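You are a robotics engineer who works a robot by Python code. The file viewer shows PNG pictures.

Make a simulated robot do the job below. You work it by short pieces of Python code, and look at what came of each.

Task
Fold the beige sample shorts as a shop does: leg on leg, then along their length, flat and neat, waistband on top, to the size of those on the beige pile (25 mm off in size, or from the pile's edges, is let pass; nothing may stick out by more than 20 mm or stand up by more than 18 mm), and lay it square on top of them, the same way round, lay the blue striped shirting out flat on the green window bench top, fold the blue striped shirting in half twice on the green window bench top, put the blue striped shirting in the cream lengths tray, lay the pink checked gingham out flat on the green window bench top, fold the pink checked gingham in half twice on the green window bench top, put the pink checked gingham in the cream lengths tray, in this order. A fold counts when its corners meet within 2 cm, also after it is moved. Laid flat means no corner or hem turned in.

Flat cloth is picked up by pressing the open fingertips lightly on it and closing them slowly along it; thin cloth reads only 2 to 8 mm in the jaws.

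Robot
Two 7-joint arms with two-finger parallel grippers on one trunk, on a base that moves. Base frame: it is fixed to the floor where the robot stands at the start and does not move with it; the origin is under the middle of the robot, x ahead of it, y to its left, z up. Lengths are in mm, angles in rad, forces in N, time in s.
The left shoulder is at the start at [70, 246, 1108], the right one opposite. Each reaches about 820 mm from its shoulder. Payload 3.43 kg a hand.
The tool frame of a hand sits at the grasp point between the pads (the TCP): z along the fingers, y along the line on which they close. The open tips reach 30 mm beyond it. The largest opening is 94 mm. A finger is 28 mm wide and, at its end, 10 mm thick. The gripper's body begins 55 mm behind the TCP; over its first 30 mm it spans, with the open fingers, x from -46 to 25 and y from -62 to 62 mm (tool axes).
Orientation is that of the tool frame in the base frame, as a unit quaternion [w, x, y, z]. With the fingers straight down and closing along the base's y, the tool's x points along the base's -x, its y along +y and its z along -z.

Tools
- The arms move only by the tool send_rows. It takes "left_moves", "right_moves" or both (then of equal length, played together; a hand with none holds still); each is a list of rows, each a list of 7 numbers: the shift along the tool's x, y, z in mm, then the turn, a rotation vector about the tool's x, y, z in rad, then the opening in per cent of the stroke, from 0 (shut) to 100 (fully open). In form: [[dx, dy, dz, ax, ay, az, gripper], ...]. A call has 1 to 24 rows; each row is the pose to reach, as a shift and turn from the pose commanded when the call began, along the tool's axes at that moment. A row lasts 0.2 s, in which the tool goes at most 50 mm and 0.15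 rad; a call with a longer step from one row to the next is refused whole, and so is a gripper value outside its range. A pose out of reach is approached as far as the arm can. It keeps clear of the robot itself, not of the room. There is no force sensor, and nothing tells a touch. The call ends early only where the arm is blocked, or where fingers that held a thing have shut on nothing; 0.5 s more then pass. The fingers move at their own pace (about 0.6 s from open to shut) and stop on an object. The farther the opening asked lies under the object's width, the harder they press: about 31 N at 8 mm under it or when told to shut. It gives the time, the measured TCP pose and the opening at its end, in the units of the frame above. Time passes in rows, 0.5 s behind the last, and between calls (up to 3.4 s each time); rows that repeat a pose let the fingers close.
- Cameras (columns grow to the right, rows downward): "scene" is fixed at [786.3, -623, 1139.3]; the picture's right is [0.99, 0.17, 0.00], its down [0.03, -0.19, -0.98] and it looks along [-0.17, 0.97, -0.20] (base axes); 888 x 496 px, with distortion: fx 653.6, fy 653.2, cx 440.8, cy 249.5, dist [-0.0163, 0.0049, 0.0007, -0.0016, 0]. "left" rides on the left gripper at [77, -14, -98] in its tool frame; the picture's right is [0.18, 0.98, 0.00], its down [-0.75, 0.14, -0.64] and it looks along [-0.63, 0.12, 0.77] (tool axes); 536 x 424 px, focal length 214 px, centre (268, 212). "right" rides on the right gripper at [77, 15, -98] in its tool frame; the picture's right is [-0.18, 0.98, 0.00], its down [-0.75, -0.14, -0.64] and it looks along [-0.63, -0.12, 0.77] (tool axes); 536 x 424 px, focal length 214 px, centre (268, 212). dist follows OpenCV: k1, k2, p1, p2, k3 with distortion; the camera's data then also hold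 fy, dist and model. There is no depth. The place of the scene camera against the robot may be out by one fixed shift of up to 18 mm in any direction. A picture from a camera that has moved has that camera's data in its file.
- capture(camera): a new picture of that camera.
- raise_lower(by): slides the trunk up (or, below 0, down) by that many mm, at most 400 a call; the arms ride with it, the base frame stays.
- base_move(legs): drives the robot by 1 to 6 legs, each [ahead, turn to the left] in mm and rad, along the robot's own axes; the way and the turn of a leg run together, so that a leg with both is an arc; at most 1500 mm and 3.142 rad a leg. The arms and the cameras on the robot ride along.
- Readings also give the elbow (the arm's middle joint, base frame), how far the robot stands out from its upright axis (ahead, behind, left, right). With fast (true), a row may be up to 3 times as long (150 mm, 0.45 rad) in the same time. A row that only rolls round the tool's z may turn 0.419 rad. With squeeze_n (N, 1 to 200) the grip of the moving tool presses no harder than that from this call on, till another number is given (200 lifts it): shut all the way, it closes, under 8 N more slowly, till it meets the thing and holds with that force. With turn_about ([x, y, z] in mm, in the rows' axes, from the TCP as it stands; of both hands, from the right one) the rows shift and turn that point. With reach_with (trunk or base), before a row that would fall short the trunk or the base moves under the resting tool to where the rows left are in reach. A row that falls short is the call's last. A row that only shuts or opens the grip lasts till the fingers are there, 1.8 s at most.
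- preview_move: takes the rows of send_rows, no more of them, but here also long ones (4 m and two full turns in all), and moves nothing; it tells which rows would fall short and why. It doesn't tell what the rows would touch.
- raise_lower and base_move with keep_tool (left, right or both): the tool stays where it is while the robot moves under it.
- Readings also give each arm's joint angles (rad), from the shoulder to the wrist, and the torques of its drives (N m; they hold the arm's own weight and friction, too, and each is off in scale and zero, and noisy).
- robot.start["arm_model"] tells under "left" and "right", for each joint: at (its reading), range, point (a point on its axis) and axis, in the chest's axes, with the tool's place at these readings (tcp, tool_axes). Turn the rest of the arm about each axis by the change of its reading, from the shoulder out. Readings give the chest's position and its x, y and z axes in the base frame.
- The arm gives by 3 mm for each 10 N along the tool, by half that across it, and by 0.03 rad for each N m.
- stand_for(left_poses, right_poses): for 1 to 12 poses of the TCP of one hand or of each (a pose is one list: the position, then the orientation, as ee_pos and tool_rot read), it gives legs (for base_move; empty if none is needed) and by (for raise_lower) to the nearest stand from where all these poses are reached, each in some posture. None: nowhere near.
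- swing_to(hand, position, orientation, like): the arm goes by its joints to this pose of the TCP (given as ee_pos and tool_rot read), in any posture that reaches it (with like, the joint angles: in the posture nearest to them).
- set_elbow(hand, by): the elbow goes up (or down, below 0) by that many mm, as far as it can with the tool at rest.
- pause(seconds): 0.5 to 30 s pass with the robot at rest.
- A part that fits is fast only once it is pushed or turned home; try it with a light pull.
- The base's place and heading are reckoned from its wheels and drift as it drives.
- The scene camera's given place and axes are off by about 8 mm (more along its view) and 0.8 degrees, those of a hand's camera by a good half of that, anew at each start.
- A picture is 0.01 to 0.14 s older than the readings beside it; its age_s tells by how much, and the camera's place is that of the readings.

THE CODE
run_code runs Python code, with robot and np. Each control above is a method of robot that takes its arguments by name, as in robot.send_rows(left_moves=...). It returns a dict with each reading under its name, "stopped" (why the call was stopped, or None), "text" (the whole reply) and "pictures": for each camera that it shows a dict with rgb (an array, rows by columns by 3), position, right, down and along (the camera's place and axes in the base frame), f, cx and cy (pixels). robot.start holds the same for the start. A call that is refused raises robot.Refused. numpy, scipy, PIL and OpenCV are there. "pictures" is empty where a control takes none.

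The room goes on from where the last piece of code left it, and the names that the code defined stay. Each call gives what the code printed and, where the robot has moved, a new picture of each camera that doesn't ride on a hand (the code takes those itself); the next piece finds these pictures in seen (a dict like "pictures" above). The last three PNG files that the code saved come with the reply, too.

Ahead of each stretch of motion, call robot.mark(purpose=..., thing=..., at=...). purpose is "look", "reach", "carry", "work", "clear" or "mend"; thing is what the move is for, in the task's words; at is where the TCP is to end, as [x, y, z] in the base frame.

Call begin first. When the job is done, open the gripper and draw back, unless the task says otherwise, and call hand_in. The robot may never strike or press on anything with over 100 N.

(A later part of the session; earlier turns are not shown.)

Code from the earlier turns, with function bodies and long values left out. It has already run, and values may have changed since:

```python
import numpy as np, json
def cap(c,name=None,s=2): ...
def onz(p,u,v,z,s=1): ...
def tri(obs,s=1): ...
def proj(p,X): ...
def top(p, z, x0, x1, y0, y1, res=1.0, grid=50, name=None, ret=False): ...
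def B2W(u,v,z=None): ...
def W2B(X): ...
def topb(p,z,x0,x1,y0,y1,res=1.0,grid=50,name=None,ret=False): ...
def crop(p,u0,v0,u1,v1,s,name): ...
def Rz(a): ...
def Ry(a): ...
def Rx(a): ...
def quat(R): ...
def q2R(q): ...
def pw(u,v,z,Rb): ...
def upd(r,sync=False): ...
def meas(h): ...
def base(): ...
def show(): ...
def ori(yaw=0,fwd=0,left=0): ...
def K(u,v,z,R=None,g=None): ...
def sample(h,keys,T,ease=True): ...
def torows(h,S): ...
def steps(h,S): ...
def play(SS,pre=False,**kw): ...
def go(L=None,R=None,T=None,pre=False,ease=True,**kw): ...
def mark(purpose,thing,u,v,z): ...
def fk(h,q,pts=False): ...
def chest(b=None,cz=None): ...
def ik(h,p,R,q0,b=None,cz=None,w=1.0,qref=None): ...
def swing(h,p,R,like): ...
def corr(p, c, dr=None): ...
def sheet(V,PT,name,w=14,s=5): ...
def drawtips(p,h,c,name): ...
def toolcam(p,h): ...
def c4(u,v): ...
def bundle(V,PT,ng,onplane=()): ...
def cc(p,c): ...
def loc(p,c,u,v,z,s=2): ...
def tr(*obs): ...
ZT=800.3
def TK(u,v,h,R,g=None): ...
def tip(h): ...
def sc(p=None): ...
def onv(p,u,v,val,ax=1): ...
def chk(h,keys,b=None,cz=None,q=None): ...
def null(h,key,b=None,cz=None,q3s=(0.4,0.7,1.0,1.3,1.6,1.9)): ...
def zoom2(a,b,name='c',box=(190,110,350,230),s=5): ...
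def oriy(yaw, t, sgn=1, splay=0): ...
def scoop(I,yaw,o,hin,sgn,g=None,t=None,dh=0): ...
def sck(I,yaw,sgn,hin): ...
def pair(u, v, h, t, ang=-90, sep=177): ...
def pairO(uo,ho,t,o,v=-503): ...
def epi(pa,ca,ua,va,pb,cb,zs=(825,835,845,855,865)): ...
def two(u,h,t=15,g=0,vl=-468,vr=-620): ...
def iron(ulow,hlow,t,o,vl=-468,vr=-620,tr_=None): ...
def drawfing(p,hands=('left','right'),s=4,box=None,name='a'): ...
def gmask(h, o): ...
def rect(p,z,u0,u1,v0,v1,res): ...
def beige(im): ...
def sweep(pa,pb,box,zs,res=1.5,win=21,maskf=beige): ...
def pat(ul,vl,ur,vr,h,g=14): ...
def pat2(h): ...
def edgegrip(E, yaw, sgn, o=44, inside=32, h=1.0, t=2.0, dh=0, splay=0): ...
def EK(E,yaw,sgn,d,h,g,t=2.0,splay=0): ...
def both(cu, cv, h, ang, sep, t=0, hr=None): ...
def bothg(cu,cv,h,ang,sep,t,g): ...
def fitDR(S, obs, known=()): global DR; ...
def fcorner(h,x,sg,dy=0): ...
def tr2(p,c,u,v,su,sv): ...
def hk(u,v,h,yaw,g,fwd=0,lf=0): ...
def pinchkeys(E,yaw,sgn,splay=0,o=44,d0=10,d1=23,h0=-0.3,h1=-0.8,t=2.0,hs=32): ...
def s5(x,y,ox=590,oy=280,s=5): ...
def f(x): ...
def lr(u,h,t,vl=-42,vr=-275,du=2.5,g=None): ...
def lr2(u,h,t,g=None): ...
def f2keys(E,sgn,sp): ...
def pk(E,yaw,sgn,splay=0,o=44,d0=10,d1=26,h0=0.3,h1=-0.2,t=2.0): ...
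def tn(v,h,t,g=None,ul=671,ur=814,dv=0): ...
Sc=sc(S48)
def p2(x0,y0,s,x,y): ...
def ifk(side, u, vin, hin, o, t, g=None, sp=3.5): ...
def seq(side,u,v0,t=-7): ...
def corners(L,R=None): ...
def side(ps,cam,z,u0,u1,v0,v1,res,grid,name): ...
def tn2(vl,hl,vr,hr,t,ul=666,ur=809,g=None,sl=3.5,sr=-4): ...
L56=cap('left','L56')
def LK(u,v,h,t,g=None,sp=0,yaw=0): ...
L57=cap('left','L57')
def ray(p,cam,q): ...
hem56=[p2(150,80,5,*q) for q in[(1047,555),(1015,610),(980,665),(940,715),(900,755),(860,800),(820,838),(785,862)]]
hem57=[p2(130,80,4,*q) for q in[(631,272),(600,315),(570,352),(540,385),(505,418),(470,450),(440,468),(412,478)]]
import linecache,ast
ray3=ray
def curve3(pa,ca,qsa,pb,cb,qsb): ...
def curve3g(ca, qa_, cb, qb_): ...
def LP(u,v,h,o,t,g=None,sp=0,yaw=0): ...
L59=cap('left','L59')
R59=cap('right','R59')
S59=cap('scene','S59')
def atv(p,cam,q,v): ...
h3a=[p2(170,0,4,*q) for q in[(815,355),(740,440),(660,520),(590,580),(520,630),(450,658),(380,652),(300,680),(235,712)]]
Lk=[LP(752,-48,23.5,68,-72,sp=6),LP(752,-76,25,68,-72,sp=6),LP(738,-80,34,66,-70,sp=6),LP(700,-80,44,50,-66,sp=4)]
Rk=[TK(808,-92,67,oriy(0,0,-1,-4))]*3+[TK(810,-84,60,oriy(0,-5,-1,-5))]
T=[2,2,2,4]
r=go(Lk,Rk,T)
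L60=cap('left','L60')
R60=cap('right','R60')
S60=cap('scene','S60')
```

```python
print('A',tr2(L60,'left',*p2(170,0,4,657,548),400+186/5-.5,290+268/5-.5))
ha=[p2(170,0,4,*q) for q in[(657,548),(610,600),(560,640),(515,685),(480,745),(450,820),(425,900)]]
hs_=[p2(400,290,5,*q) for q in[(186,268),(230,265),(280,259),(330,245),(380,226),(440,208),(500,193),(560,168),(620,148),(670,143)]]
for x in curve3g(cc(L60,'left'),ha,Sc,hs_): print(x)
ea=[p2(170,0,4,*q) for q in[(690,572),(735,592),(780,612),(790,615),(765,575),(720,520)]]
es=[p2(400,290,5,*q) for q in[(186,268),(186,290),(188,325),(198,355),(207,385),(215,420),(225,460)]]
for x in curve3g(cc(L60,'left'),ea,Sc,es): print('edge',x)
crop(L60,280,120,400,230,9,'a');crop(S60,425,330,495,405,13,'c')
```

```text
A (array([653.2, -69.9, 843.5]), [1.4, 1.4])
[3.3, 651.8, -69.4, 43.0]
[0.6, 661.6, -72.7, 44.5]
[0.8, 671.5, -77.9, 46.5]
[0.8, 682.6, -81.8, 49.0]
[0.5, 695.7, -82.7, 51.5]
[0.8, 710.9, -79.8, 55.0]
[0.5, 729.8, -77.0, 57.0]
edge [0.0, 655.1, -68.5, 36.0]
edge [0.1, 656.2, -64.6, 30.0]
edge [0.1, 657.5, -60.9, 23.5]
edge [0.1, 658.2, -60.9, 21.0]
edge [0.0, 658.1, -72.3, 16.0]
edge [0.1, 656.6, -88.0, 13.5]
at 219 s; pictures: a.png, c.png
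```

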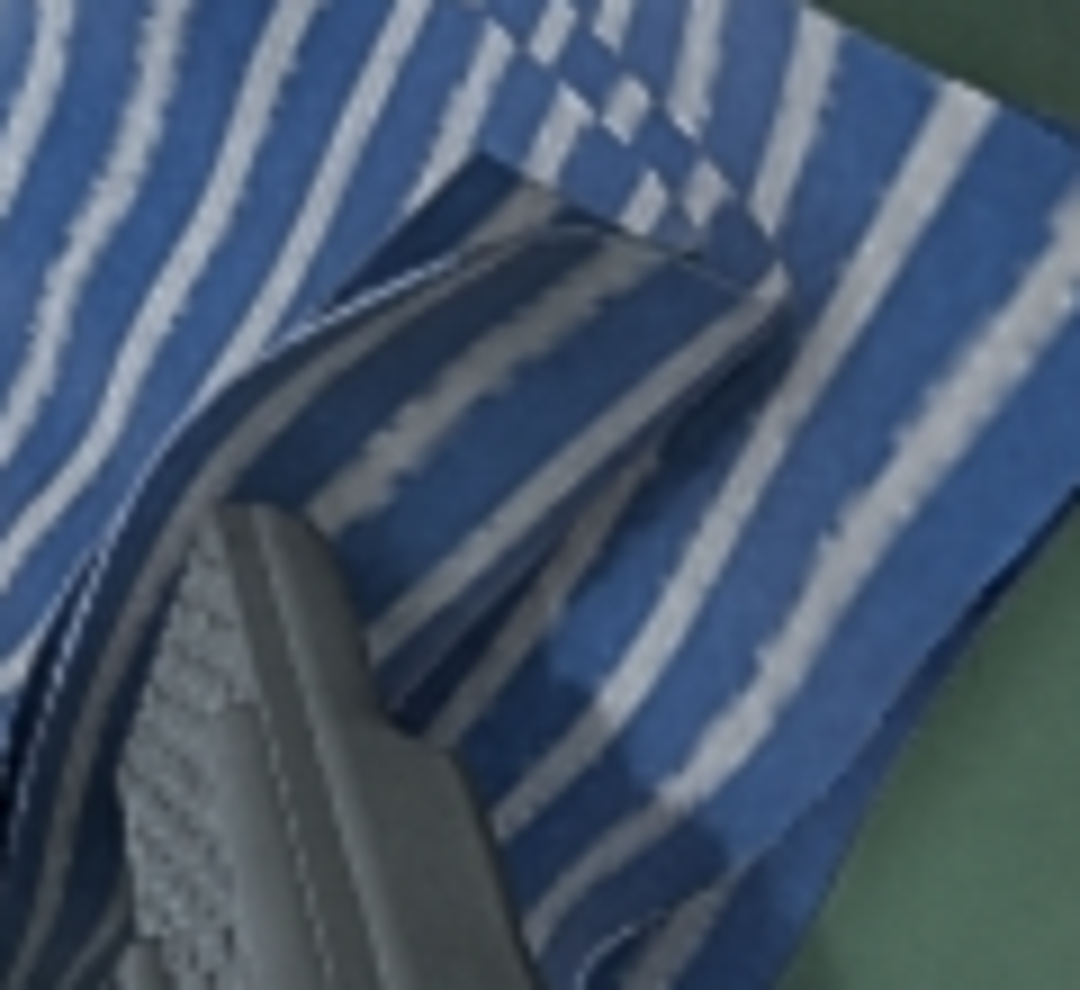

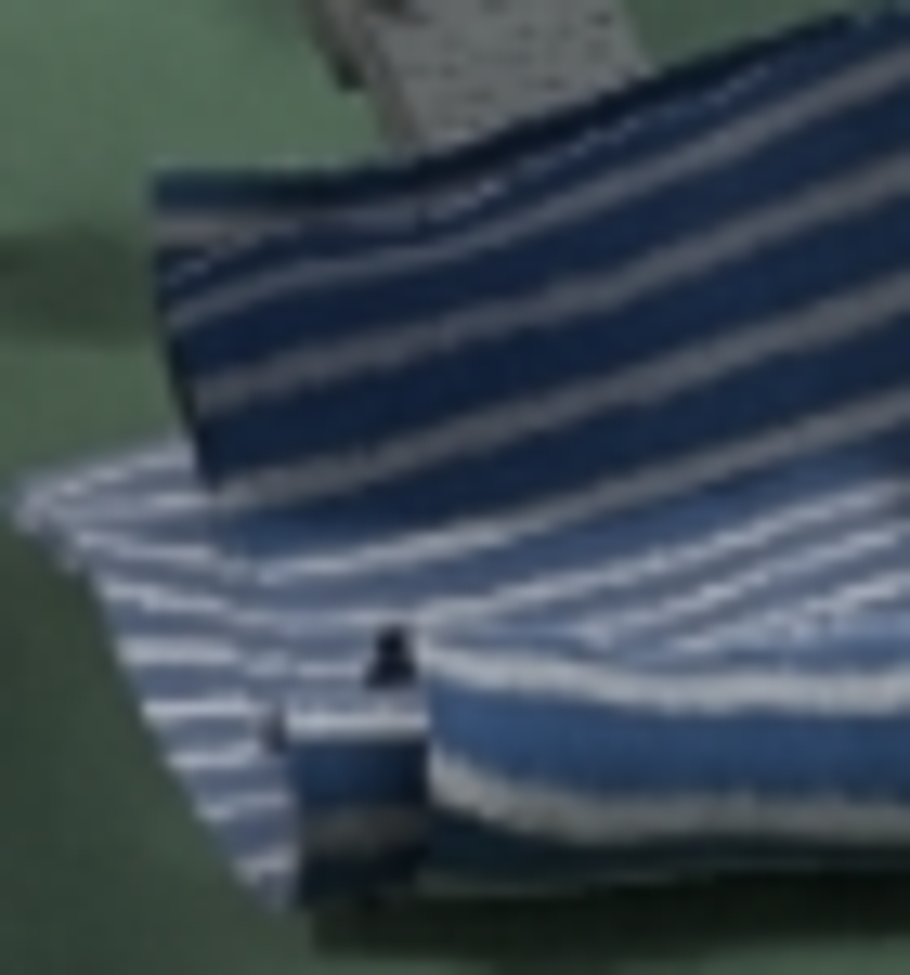

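```python
Lk=[LP(692,-79,43,40,-47,sp=5),LP(682,-73,35,28,-24,sp=6)]
r=go(Lk,None,[3,4],pre=True);print(r['text'][:300]);assert 'short' not in r['text']
r=go(Lk,None,[3,4])
L61=cap('left','L61'); S61=cap('scene','S61')
crop(S61,400,290,610,410,5,'c');crop(L61,150,60,410,260,4,'a');crop(L61,230,130,320,230,10,'b')
```

```text
rows 7 {'left': [4.49, 0.122]}
every row is in reach
every row is in reach
rows 7 {'left': [4.49, 0.122]}
t 220.5 stopped None base [ 3.465e+02 -1.563e+02 -3.000e-01] chest z 1103.8
left [679.4 -73.  868.2] err [ 0.6  0.7 -0.1] rot err [ 0.1 -0.   0.1] open 27.5 q [1.69, 1.04, 1.22, 2.47, -1.5, -1.1, 1.79] elbow [ 588.  324. 1113.]
right [812.2 -80.9 889.6] err [-0.4  0.5 -0.5] rot err [-0.2  0.1 -0.1] open 2.7 q [1.9, -0.1, 1.09, 1.28, -0.56, -1.59, -1.48] elbow [ 689. -350. 1182.]
at 220 s; pictures: scene, c.png, a.png, b.png
```

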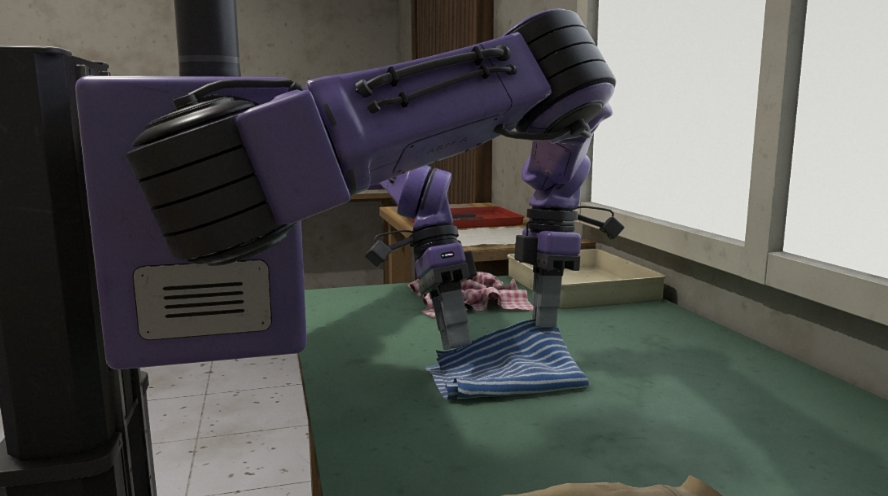

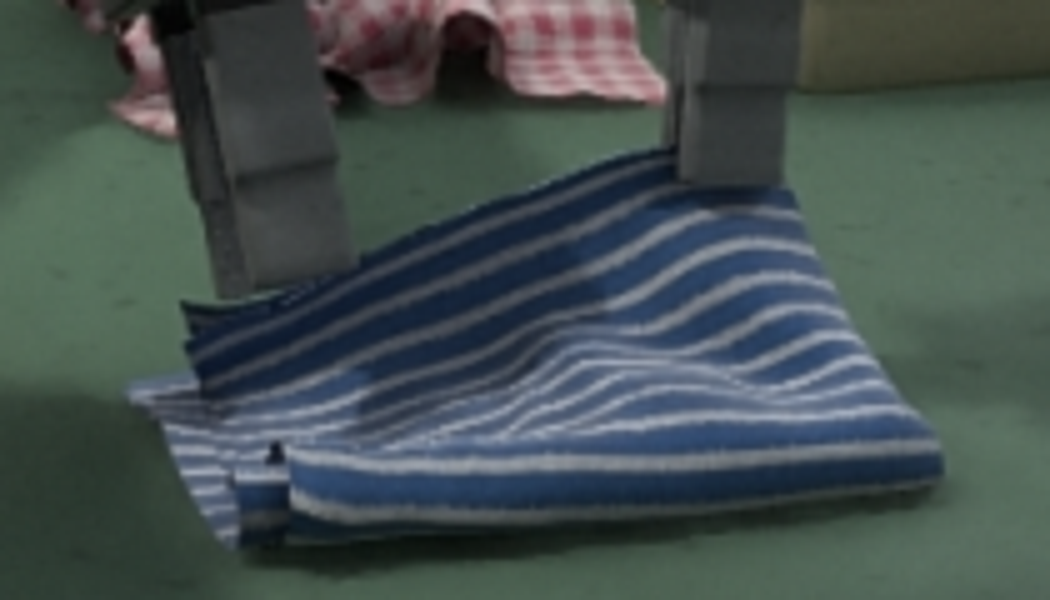

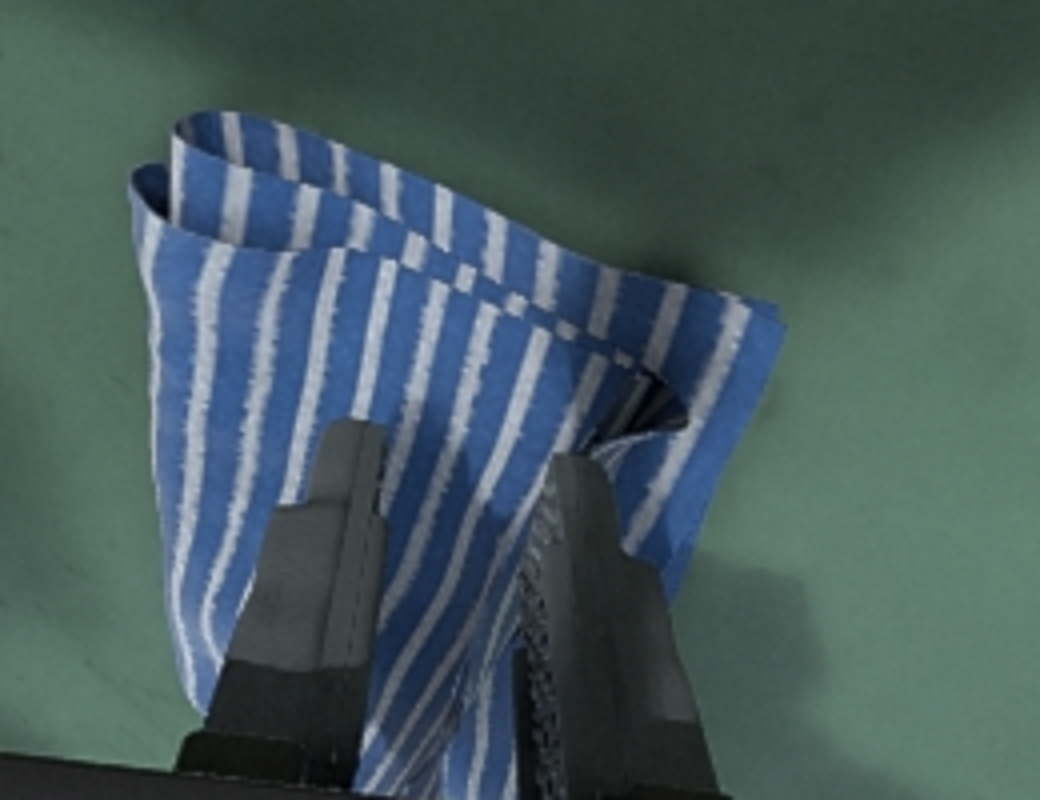

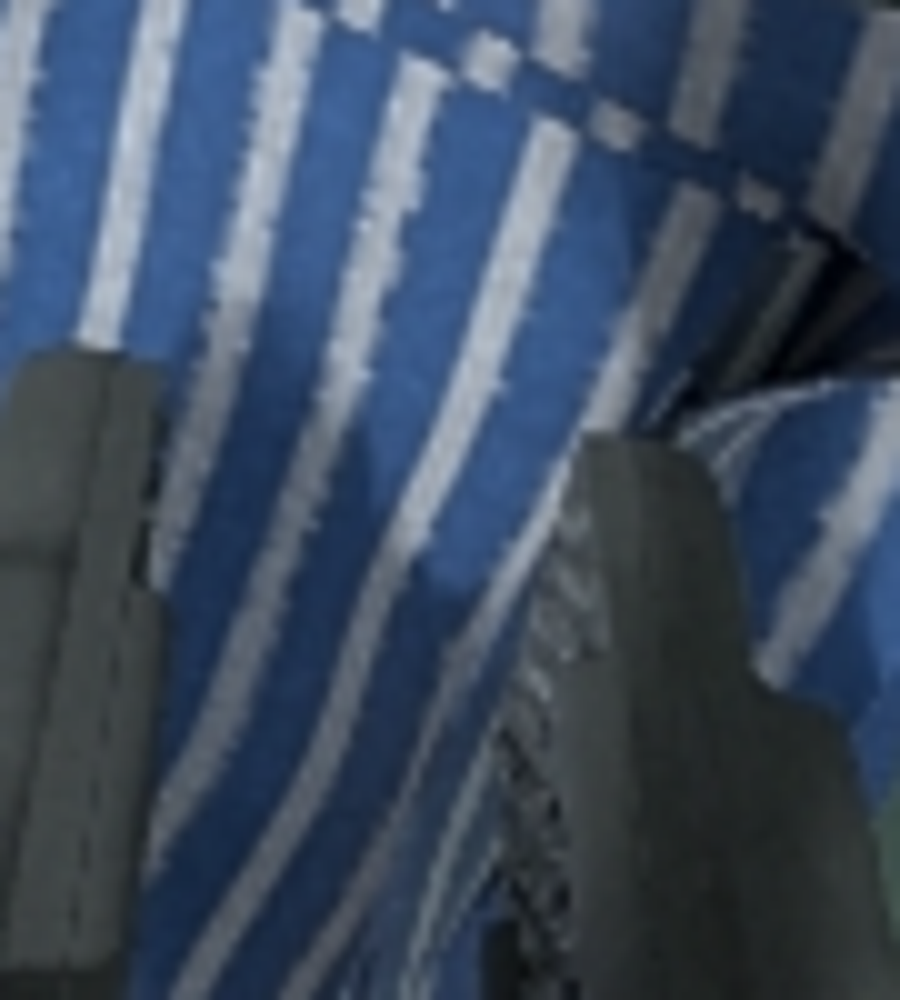

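```python
print('A',tr2(L61,'left',*p2(150,60,4,688,420),400+181/5-.5,290+302/5-.5))
ha=[p2(230,130,10,*q) for q in[(880,378),(800,385),(740,400),(690,428),(505,740),(470,810),(430,900),(412,990)]]
hs_=[p2(400,290,5,*q) for q in[(181,302),(220,308),(262,302),(300,290),(360,262),(420,230),(500,196),(560,172),(620,150),(670,146)]]
for x in curve3g(cc(L61,'left'),ha,Sc,hs_): print(x)
# finger outline as the scene camera sees it, to check the calibration
def proj(c,X):
    d=np.array(B2W(np.array(X,float)))-np.array(c['position']);z=d@np.array(c['along'])
    return np.round([c['cx']+c['f']*(d@np.array(c['right']))/z,c['cy']+c['f']*(d@np.array(c['down']))/z],1)
p,R=meas('left');t0=p+30*R[:,2]
for sx in(11,-11):
    for sy in(14.6,-14.6):
        X=t0+sx*R[:,0]+sy*R[:,1];print(X.round(1),(proj(Sc,X)+.5-[400,290])*5,(proj(cc(L61,'left'),X)+.5-[230,130])*10)
crop(S61,425,330,495,405,13,'c')
```

```text
A (array([656.6, -54.6, 828.5]), [0.1, 0.1])
[0.5, 659.8, -56.4, 27.5]
[0.3, 662.0, -61.1, 28.5]
[0.1, 664.6, -64.5, 29.0]
[0.6, 667.5, -66.9, 30.0]
[0.5, 694.9, -71.4, 37.0]
[0.4, 700.8, -71.9, 39.5]
[0.1, 708.3, -72.1, 43.0]
[0.4, 716.2, -70.8, 45.5]
Traceback (most recent call last):
  File "code120", line 12, in <module>
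    X=t0+sx*R[:,0]+sy*R[:,1];print(X.round(1),(proj(Sc,X)+.5-[400,290])*5,(proj(cc(L61,'left'),X)+.5-[230,130])*10)
                                               ~~~~^^^^^^
  File "code120", line 7, in proj
    d=np.array(B2W(np.array(X,float)))-np.array(c['position']);z=d@np.array(c['along'])
               ~~~^^^^^^^^^^^^^^^^^^^
TypeError: B2W() missing 1 required positional argument: 'v'
at 220 s; pictures: none, as the robot has not moved
```

```python
for i in range(1,119):
    src=''.join(linecache.getlines('code%d'%i))
    for nm in ('proj','atv','LP','tn2','curve3','ifk'):
        if ('def %s('%nm) in src and i<92:
            print('clash',nm,i)
            for n in ast.parse(src).body:
                if isinstance(n,ast.FunctionDef) and n.name==nm and nm=='proj': exec(ast.get_source_segment(src,n),globals());print('restored')
Lk=[LP(699,-70,34,30,-35,sp=6,yaw=9),LP(726,-70,33,34,-46,sp=7,yaw=6)]
Rk=[TK(810,-84,60,oriy(0,-2,-1,-6)),TK(810,-84,60,oriy(0,2,-1,-6))]
r=go(Lk,Rk,[2,3],pre=True);print(r['text'][:300]);assert 'short' not in r['text']
r=go(Lk,Rk,[2,3])
L62=cap('left','L62'); S62=cap('scene','S62')
crop(S62,400,290,610,410,5,'c');crop(L62,150,40,410,260,4,'a');crop(L62,230,130,320,230,10,'b')
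```

```text
clash proj 2
restored
rows 5 {'left': [10.125, 0.127], 'right': [0.878, 0.03]}
every row is in reach
every row is in reach
rows 5 {'left': [10.125, 0.127], 'right': [0.878, 0.03]}
t 221.9 stopped None base [ 3.465e+02 -1.563e+02 -3.000e-01] chest z 1103.8
left [721.1 -60.7 866.6] err [-0.2  0.1  0.4] rot err [-0.1 -0.1 -0.1] open 33.5 q [1.55, 1.26, 1.21, 2.38, -1.52, -0.6, 1.34] elbow [ 531.  355. 1091.]
right [813.2 -84.4 889.8] err [ 0.   0.6 -0.3] rot err [-0.1  0.2 -0. ] open 2.7 q [1.88, 0.0, 1.13, 1.35, -0.61, -1.47, -1.55] elbow [ 693. -379. 1179.]
at 222 s; pictures: scene, c.png, a.png, b.png
```

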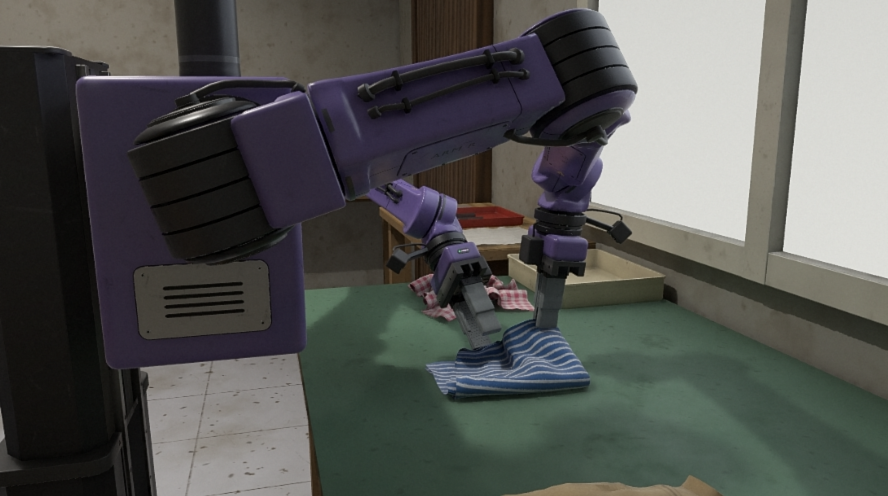

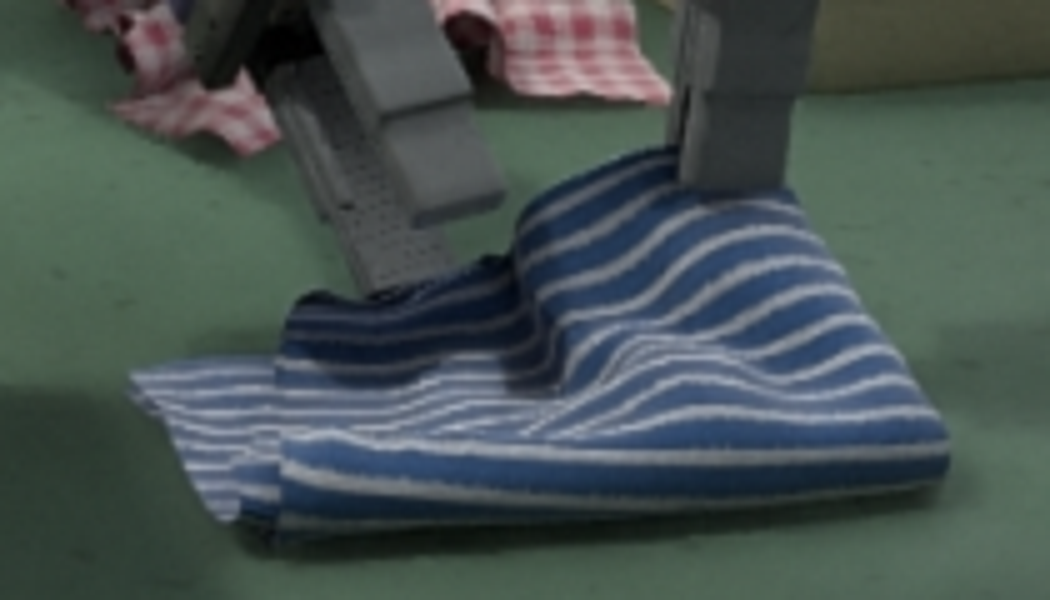

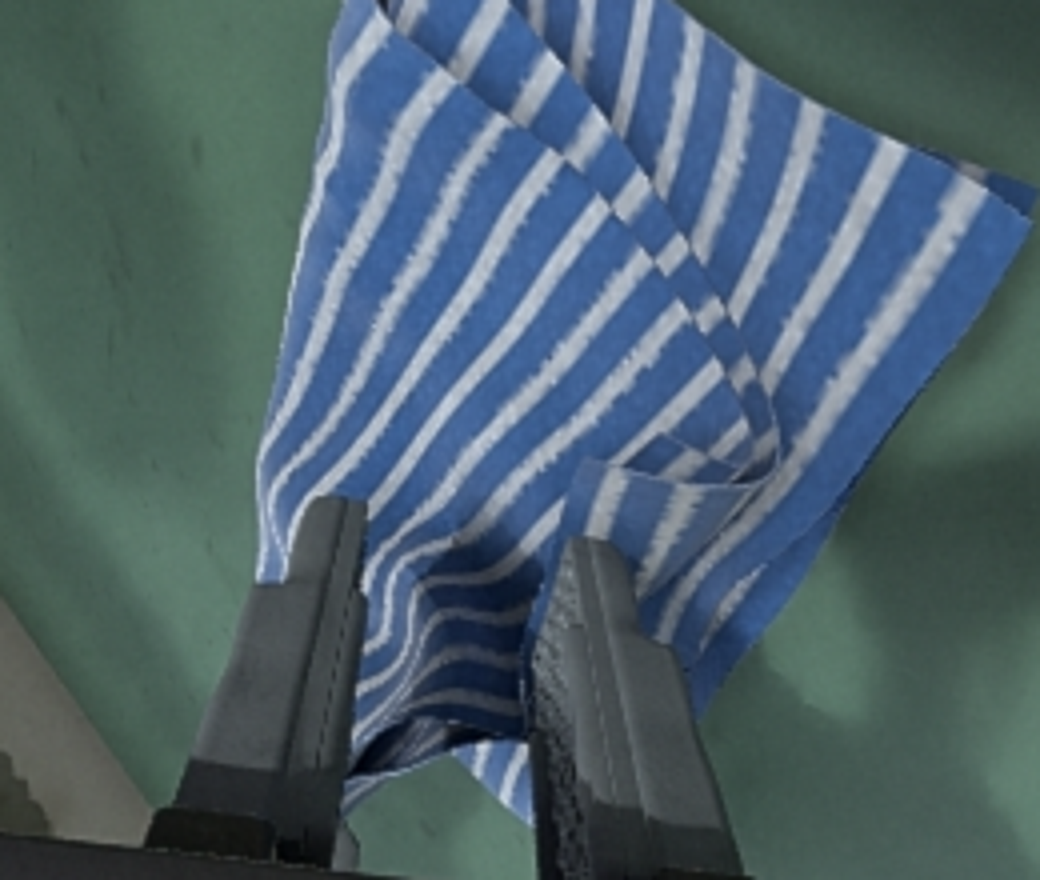

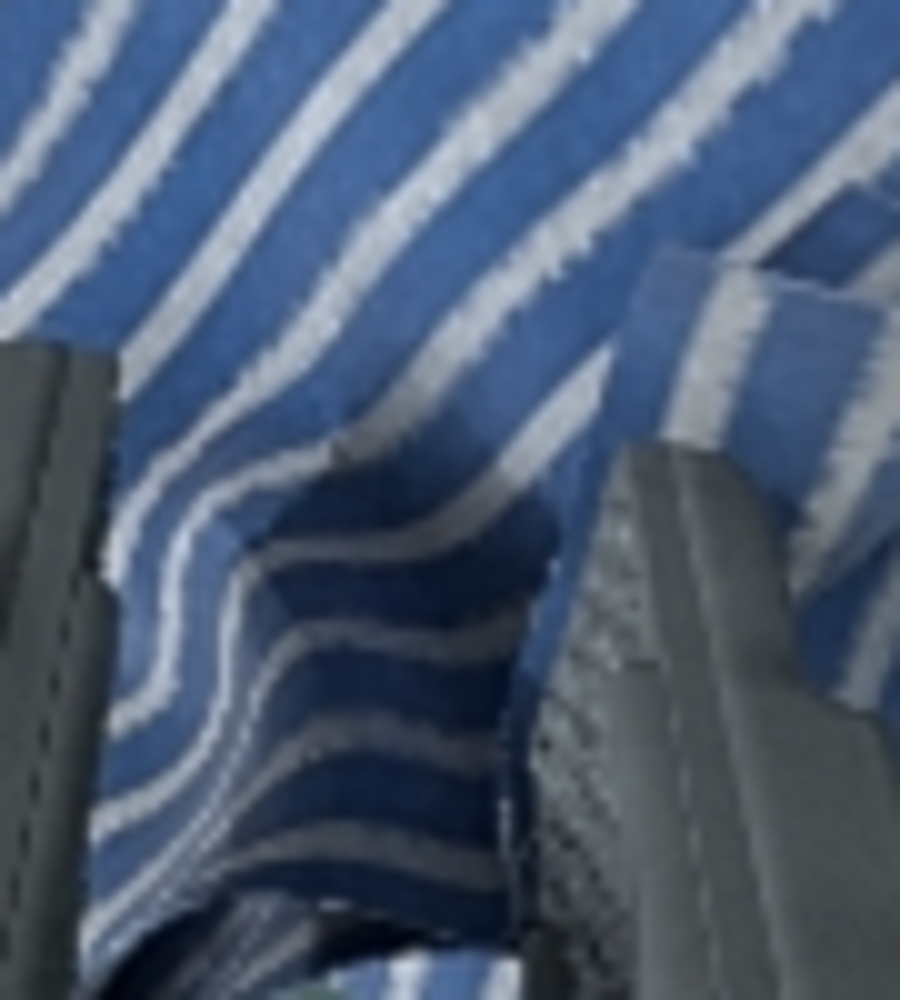

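```python
Lk=[LP(700,-69,34,36,-48,sp=6,yaw=3),LP(680,-56,34,44,-54,sp=5),LP(684,-25,32,56,-62,sp=5),LP(745,-20,24,66,-71,sp=6)]
Rk=[TK(810,-84,60,oriy(0,1,-1,-5)),TK(810,-86,62,oriy(0,0,-1,-4)),TK(809,-90,66,oriy(0,0,-1,-4)),TK(809,-92,69,oriy(0,0,-1,-4))]
T=[2,2,2,4]
r=go(Lk,Rk,T,pre=True);print(r['text'][:300]);assert 'short' not in r['text']
r=go(Lk,Rk,T)
L63=cap('left','L63'); R63=cap('right','R63'); S63=cap('scene','S63')
crop(S63,400,290,610,410,5,'c');crop(L63,170,0,450,280,4,'a');crop(R63,150,80,410,280,4,'b')
```

```text
rows 10 {'left': [19.571, 0.073], 'right': [2.962, 0.015]}
every row is in reach
every row is in reach
rows 10 {'left': [19.571, 0.073], 'right': [2.962, 0.015]}
t 224.8 stopped None base [ 3.465e+02 -1.563e+02 -3.000e-01] chest z 1103.8
left [742.3  -2.5 865.4] err [0.5 0.1 0.2] rot err [-0.2 -0.1 -0. ] open 66.7 q [1.37, 1.39, 1.22, 2.1, -0.09, -0.73, -0.16] elbow [ 493.  368. 1078.]
right [811.  -91.8 898.8] err [-0.1  0.2 -0.4] rot err [ 0.  -0.1 -0.1] open 2.7 q [1.92, 0.01, 1.11, 1.4, -0.62, -1.47, -1.52] elbow [ 690. -382. 1192.]
at 225 s; pictures: scene, c.png, a.png, b.png
```

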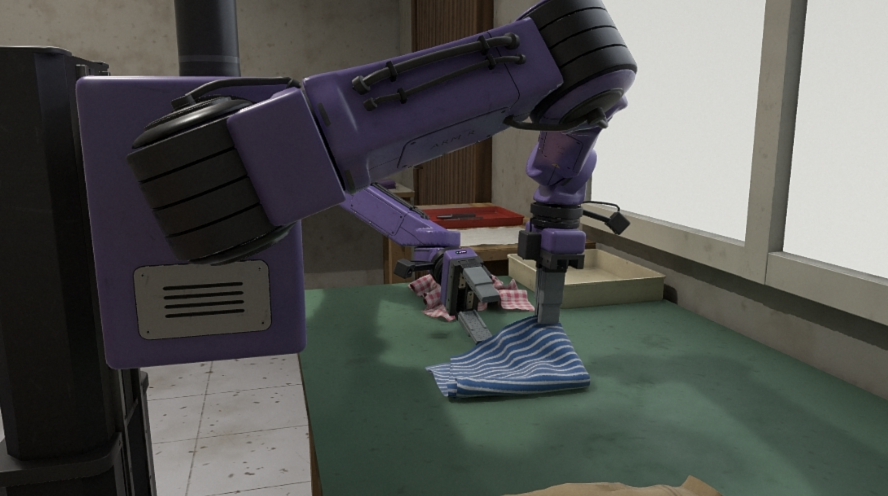

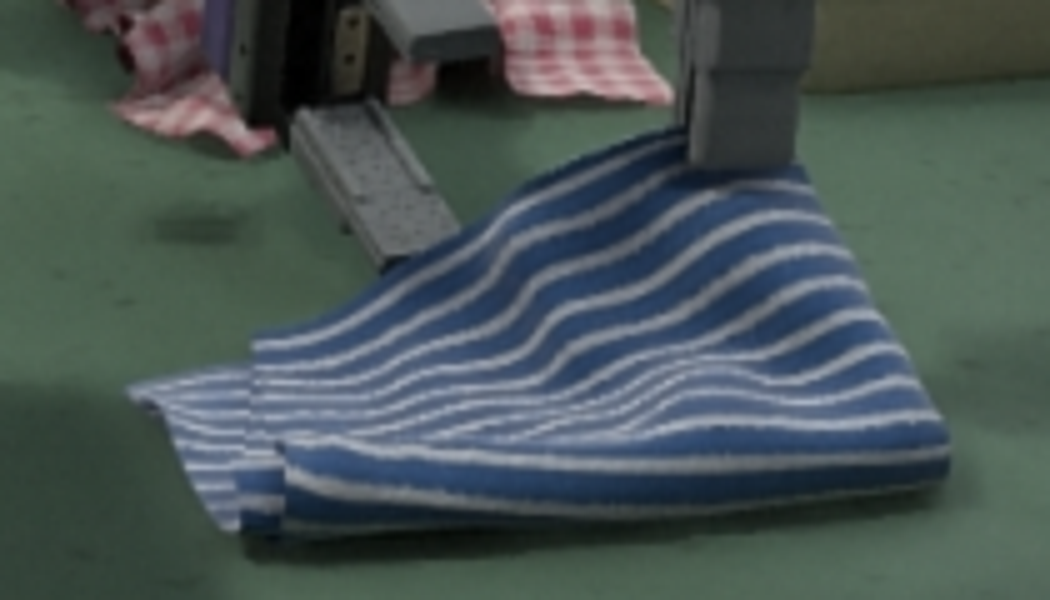

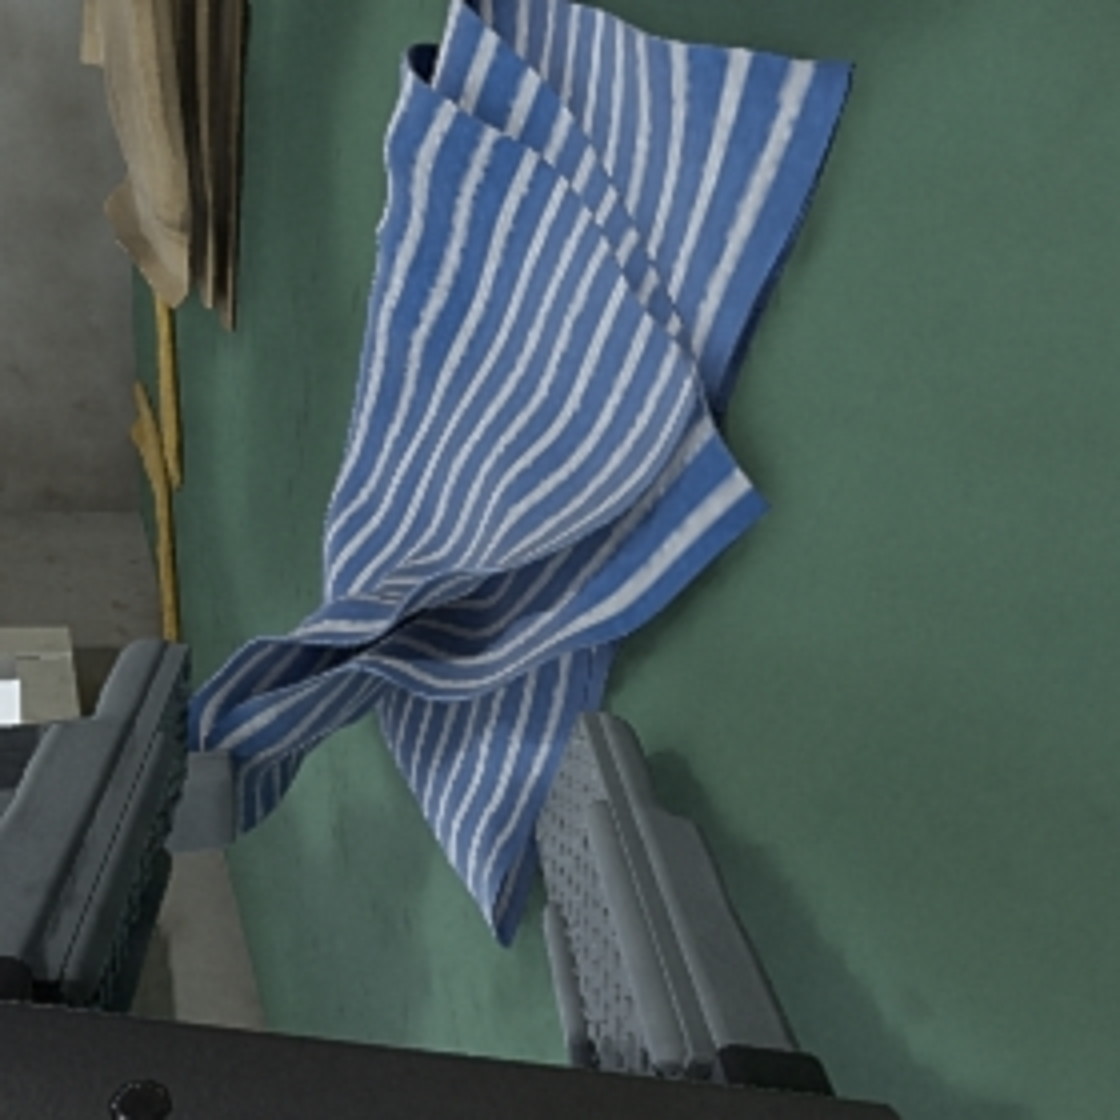

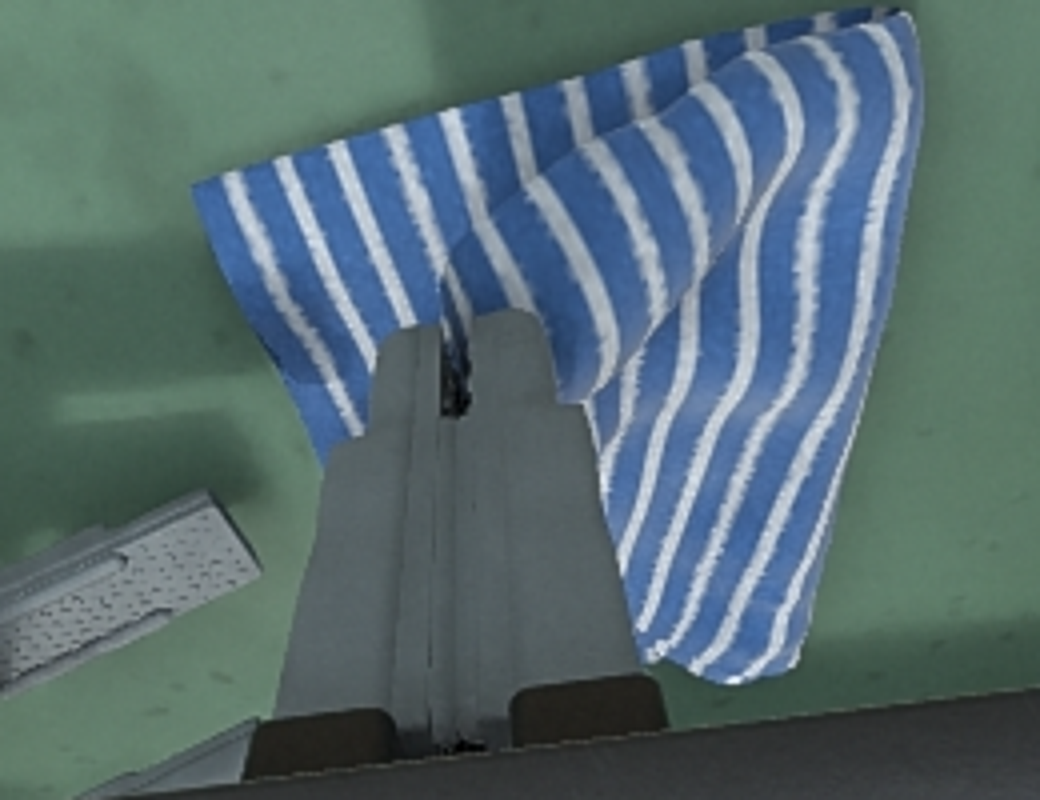

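```python
print('A',[loc(L63,'left',*p2(170,0,4,768,508),ZT+h).tolist() for h in(0,3)])
print('hem',[loc(L63,'left',*p2(170,0,4,*q),ZT+h).tolist() for q,h in[((700,572),2),((660,608),4),((625,635),7)]])
print('lower',[loc(L63,'left',*p2(170,0,4,*q),ZT+1).tolist() for q in[(853,63),(790,255),(722,405),(608,680)]])
print('C',tr2(L63,'left',*p2(170,0,4,700,385),400+250/5-.5,290+337/5-.5))
Lk=[LP(730,-8,40,52,-42,sp=5),LP(706,-8,34,42,-6,sp=1)]
Rk=[TK(809,-92,69,oriy(0,4,-1,-9)),TK(809,-92,69,oriy(0,6,-1,-14))]
r=go(Lk,Rk,[4,5],pre=True);print(r['text'][:500])
```

```text
A [[696.7, -26.9, 800.3], [695.3, -23.9, 803.3]]
hem [[711.1, -32.5, 802.3], [720.3, -35.8, 804.3], [727.6, -38.2, 807.3]]
lower [[646.4, -49.2, 801.3], [667.2, -45.4, 801.3], [688.5, -46.0, 801.3], [742.9, -44.5, 801.3]]
C (array([682.4, -39.9, 811.1]), [1.9, 1.9])
rows 9 {'left': [7.884, 0.151], 'right': [0.952, 0.032]}
every row is in reach
every row is in reach
at 225 s; pictures: scene
```

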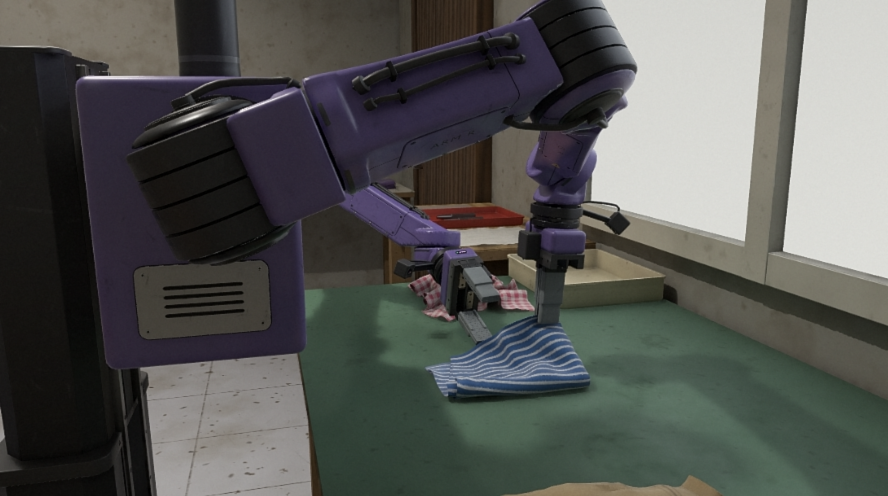

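```python
Lk=[LP(762,-32,22,60,-70,sp=6,yaw=-8)]
Rk=[TK(809,-92,69,oriy(0,5,-1,-6))]
r=go(Lk,Rk,[3],pre=True);print(r['text'][:300]);assert 'short' not in r['text']
r=go(Lk,Rk,[3])
L64=cap('left','L64'); R64=cap('right','R64'); S64=cap('scene','S64')
crop(L64,170,0,450,280,4,'a');crop(L64,210,110,390,220,6,'b');crop(L63,210,110,390,220,6,'c')
```

```text
rows 3 {'left': [9.392, 0.057], 'right': [1.145, 0.038]}
every row is in reach
every row is in reach
rows 3 {'left': [9.392, 0.057], 'right': [1.145, 0.038]}
t 226.0 stopped None base [ 3.465e+02 -1.563e+02 -3.000e-01] chest z 1102.7
left [761.1 -13.6 861.4] err [-0.2  0.4  0.7] rot err [ 0.1 -0.1 -0. ] open 59.7 q [1.38, 1.25, 1.27, 1.96, -0.09, -0.89, -0.06] elbow [ 530.  354. 1071.]
right [811.9 -94.7 899.2] err [-0.2 -0.1  0.2] rot err [ 0.1  0.1 -0.2] open 2.7 q [1.88, 0.09, 1.16, 1.43, -0.64, -1.44, -1.56] elbow [ 694. -404. 1181.]
at 226 s; pictures: scene, a.png, b.png, c.png
```

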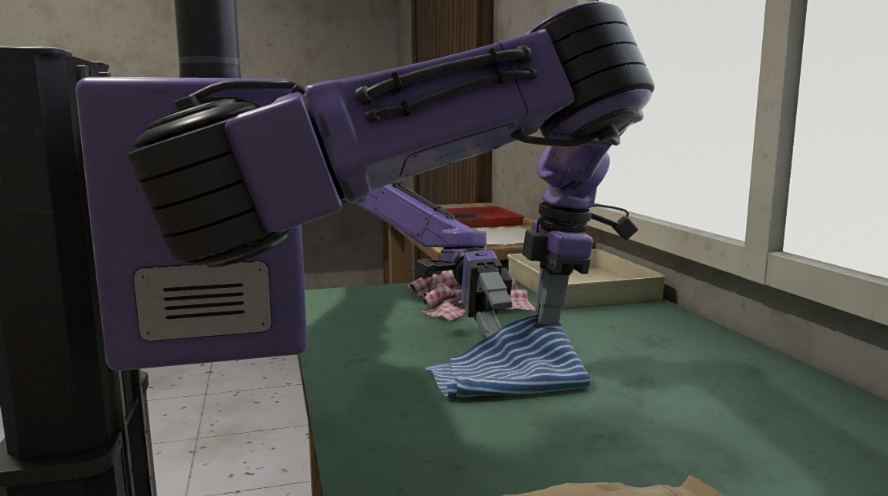

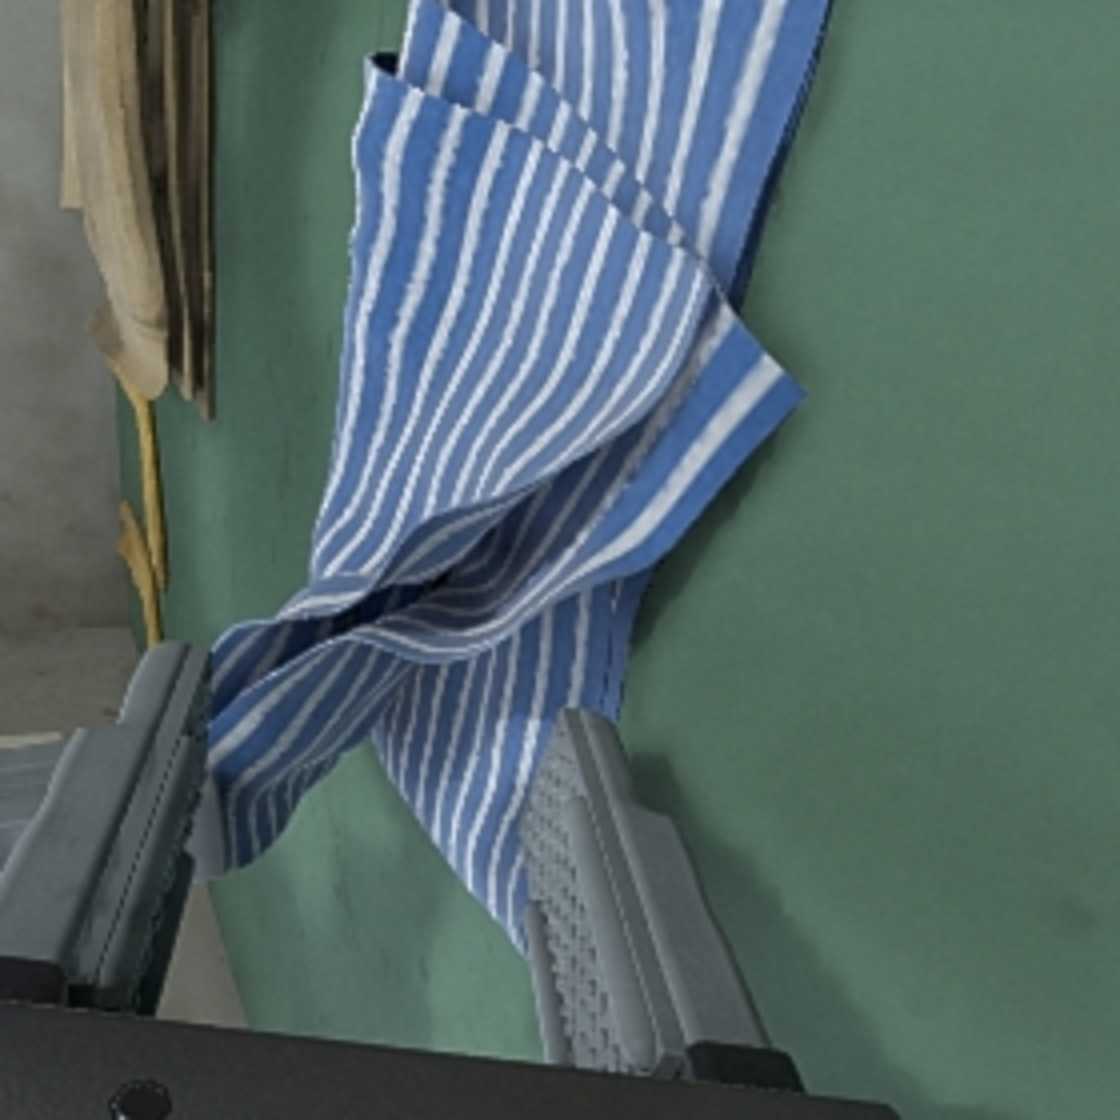

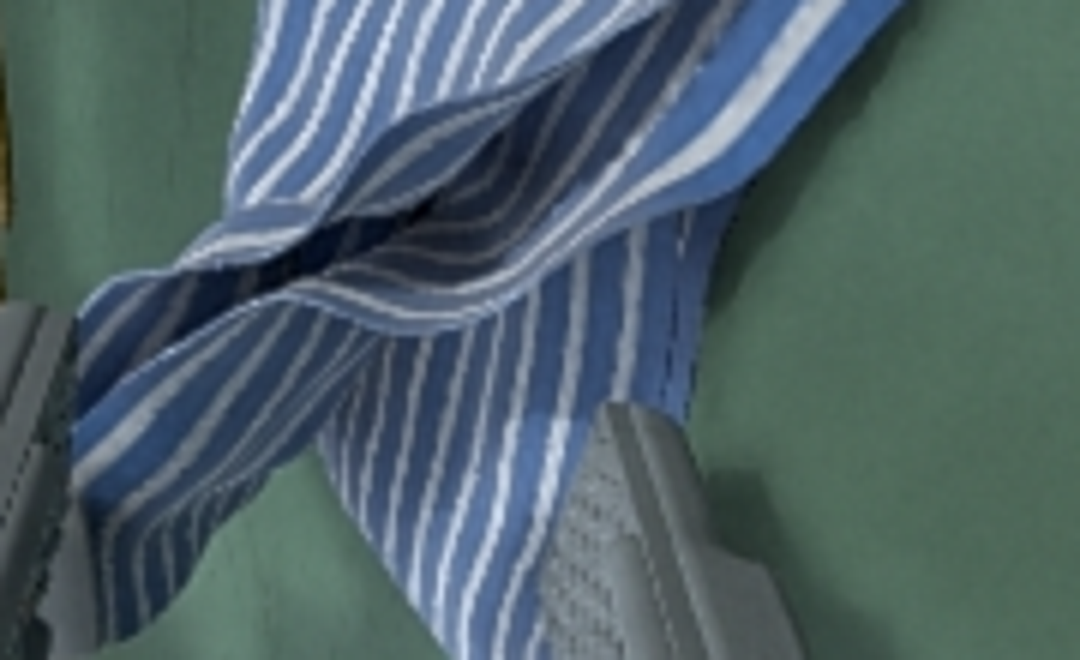

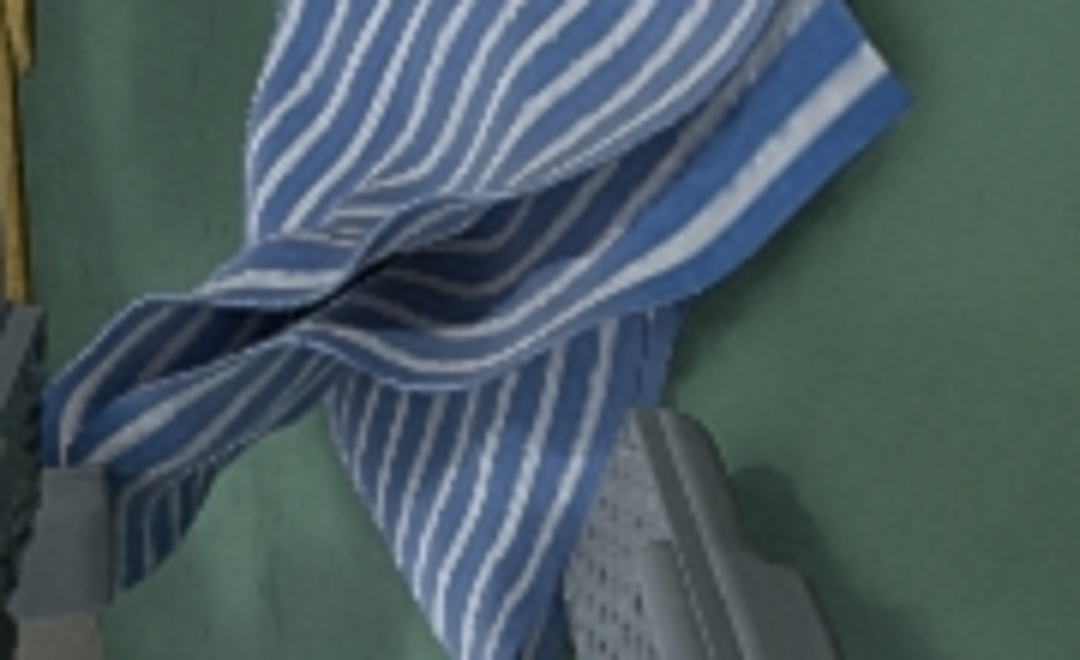

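```python
a=[p2(210,110,6,*q) for q in[(860,50),(790,140),(740,188),(660,213),(600,238),(540,285),(480,322),(420,335),(360,322),(295,290),(230,310),(130,372)]]
b=[p2(210,110,6,*q) for q in[(915,98),(830,182),(740,270),(690,297),(610,313),(560,340),(490,378),(440,390),(390,385),(340,355),(295,335),(220,362),(130,395),(70,440)]]
for x in curve3g(cc(L64,'left'),a,cc(L63,'left'),b): print(x)
print('A',tr((L64,'left',*p2(170,0,4,805,395)),(L63,'left',*p2(170,0,4,768,508))))
a=[p2(210,110,6,*q) for q in[(650,20),(570,68),(500,125),(430,200),(340,220),(250,265),(170,272),(100,290)]]
h4s=[p2(400,290,5,*q) for q in[(250,337),(300,325),(350,295),(400,262),(460,225),(520,190),(580,158),(640,135),(690,124)]]
for x in curve3g(cc(L64,'left'),a,Sc,h4s): print('l4',x)
```

```text
[0.0, 705.5, -20.9, 13.0]
[0.0, 714.9, -23.7, 15.0]
[0.0, 722.4, -30.4, 13.5]
[0.0, 725.7, -31.9, 21.5]
[0.0, 727.1, -29.1, 30.0]
[0.0, 734.2, -33.4, 33.0]
[0.1, 740.9, -38.3, 36.5]
[0.0, 745.5, -44.5, 40.5]
[0.1, 748.0, -53.1, 44.5]
[0.0, 744.1, -54.2, 53.0]
[0.0, 745.3, -52.1, 61.5]
[0.1, 759.7, -64.5, 70.0]
A (array([695.9, -25.2, 802. ]), [0.1, 0.1])
l4 [0.4, 709.6, -43.7, 21.0]
l4 [0.4, 716.0, -48.2, 26.5]
l4 [0.7, 723.3, -51.1, 32.0]
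l4 [0.8, 732.8, -53.1, 38.0]
l4 [0.7, 738.6, -61.3, 45.5]
l4 [0.2, 747.5, -68.5, 54.0]
l4 [1.3, 753.2, -79.2, 61.5]
l4 [1.3, 759.8, -88.2, 69.0]
at 226 s; pictures: none, as the robot has not moved
```

```python
def RP(P,o,t,yaw,roll,g=None):
    R=oriy(yaw,t,1,0)@Rz(roll);m=np.array(P,float)-o/2*R[:,1]
    return TK(*m,R,o if g is None else g)
for roll in(30,-30): print(roll,(oriy(-8,-64,1,0)@Rz(roll)).round(2).T.tolist())
```

```text
30 [[-0.83, 0.34, -0.45], [0.55, 0.31, -0.78], [-0.13, -0.89, -0.44]]
-30 [[-0.89, -0.1, 0.45], [-0.44, 0.45, -0.78], [-0.13, -0.89, -0.44]]
at 226 s; pictures: none, as the robot has not moved
```

```python
Lk=[RP((761,-46,25),50,-66,-7,16),RP((758,-78,25),46,-64,-6,28),RP((750,-78,31),44,-64,-6,28)]
r=go(Lk,None,[2,3,2],pre=True);print(r['text'][:300]);assert 'short' not in r['text']
r=go(Lk,None,[2,3,2])
L65=cap('left','L65'); R65=cap('right','R65'); S65=cap('scene','S65')
crop(S65,400,290,610,410,5,'c');crop(L65,150,40,430,280,4,'a');crop(R65,150,80,410,280,4,'b')
```

```text
rows 7 {'left': [13.473, 0.151]}
every row is in reach
every row is in reach
rows 7 {'left': [13.473, 0.151]}
t 228.1 stopped None base [ 3.465e+02 -1.563e+02 -3.000e-01] chest z 1102.7
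left [741.5 -58.3 862.3] err [-0.2  0.3  0.4] rot err [-0.2 -0.2  0.1] open 45.6 q [1.41, 1.17, 1.27, 2.04, -0.34, -0.79, -0.32] elbow [ 552.  344. 1072.]
right [812.  -94.6 899. ] err [-0.2  0.  -0. ] rot err [ 0.1  0.1 -0.2] open 2.7 q [1.88, 0.09, 1.16, 1.43, -0.64, -1.44, -1.56] elbow [ 694. -402. 1181.]
at 228 s; pictures: scene, c.png, a.png, b.png
```

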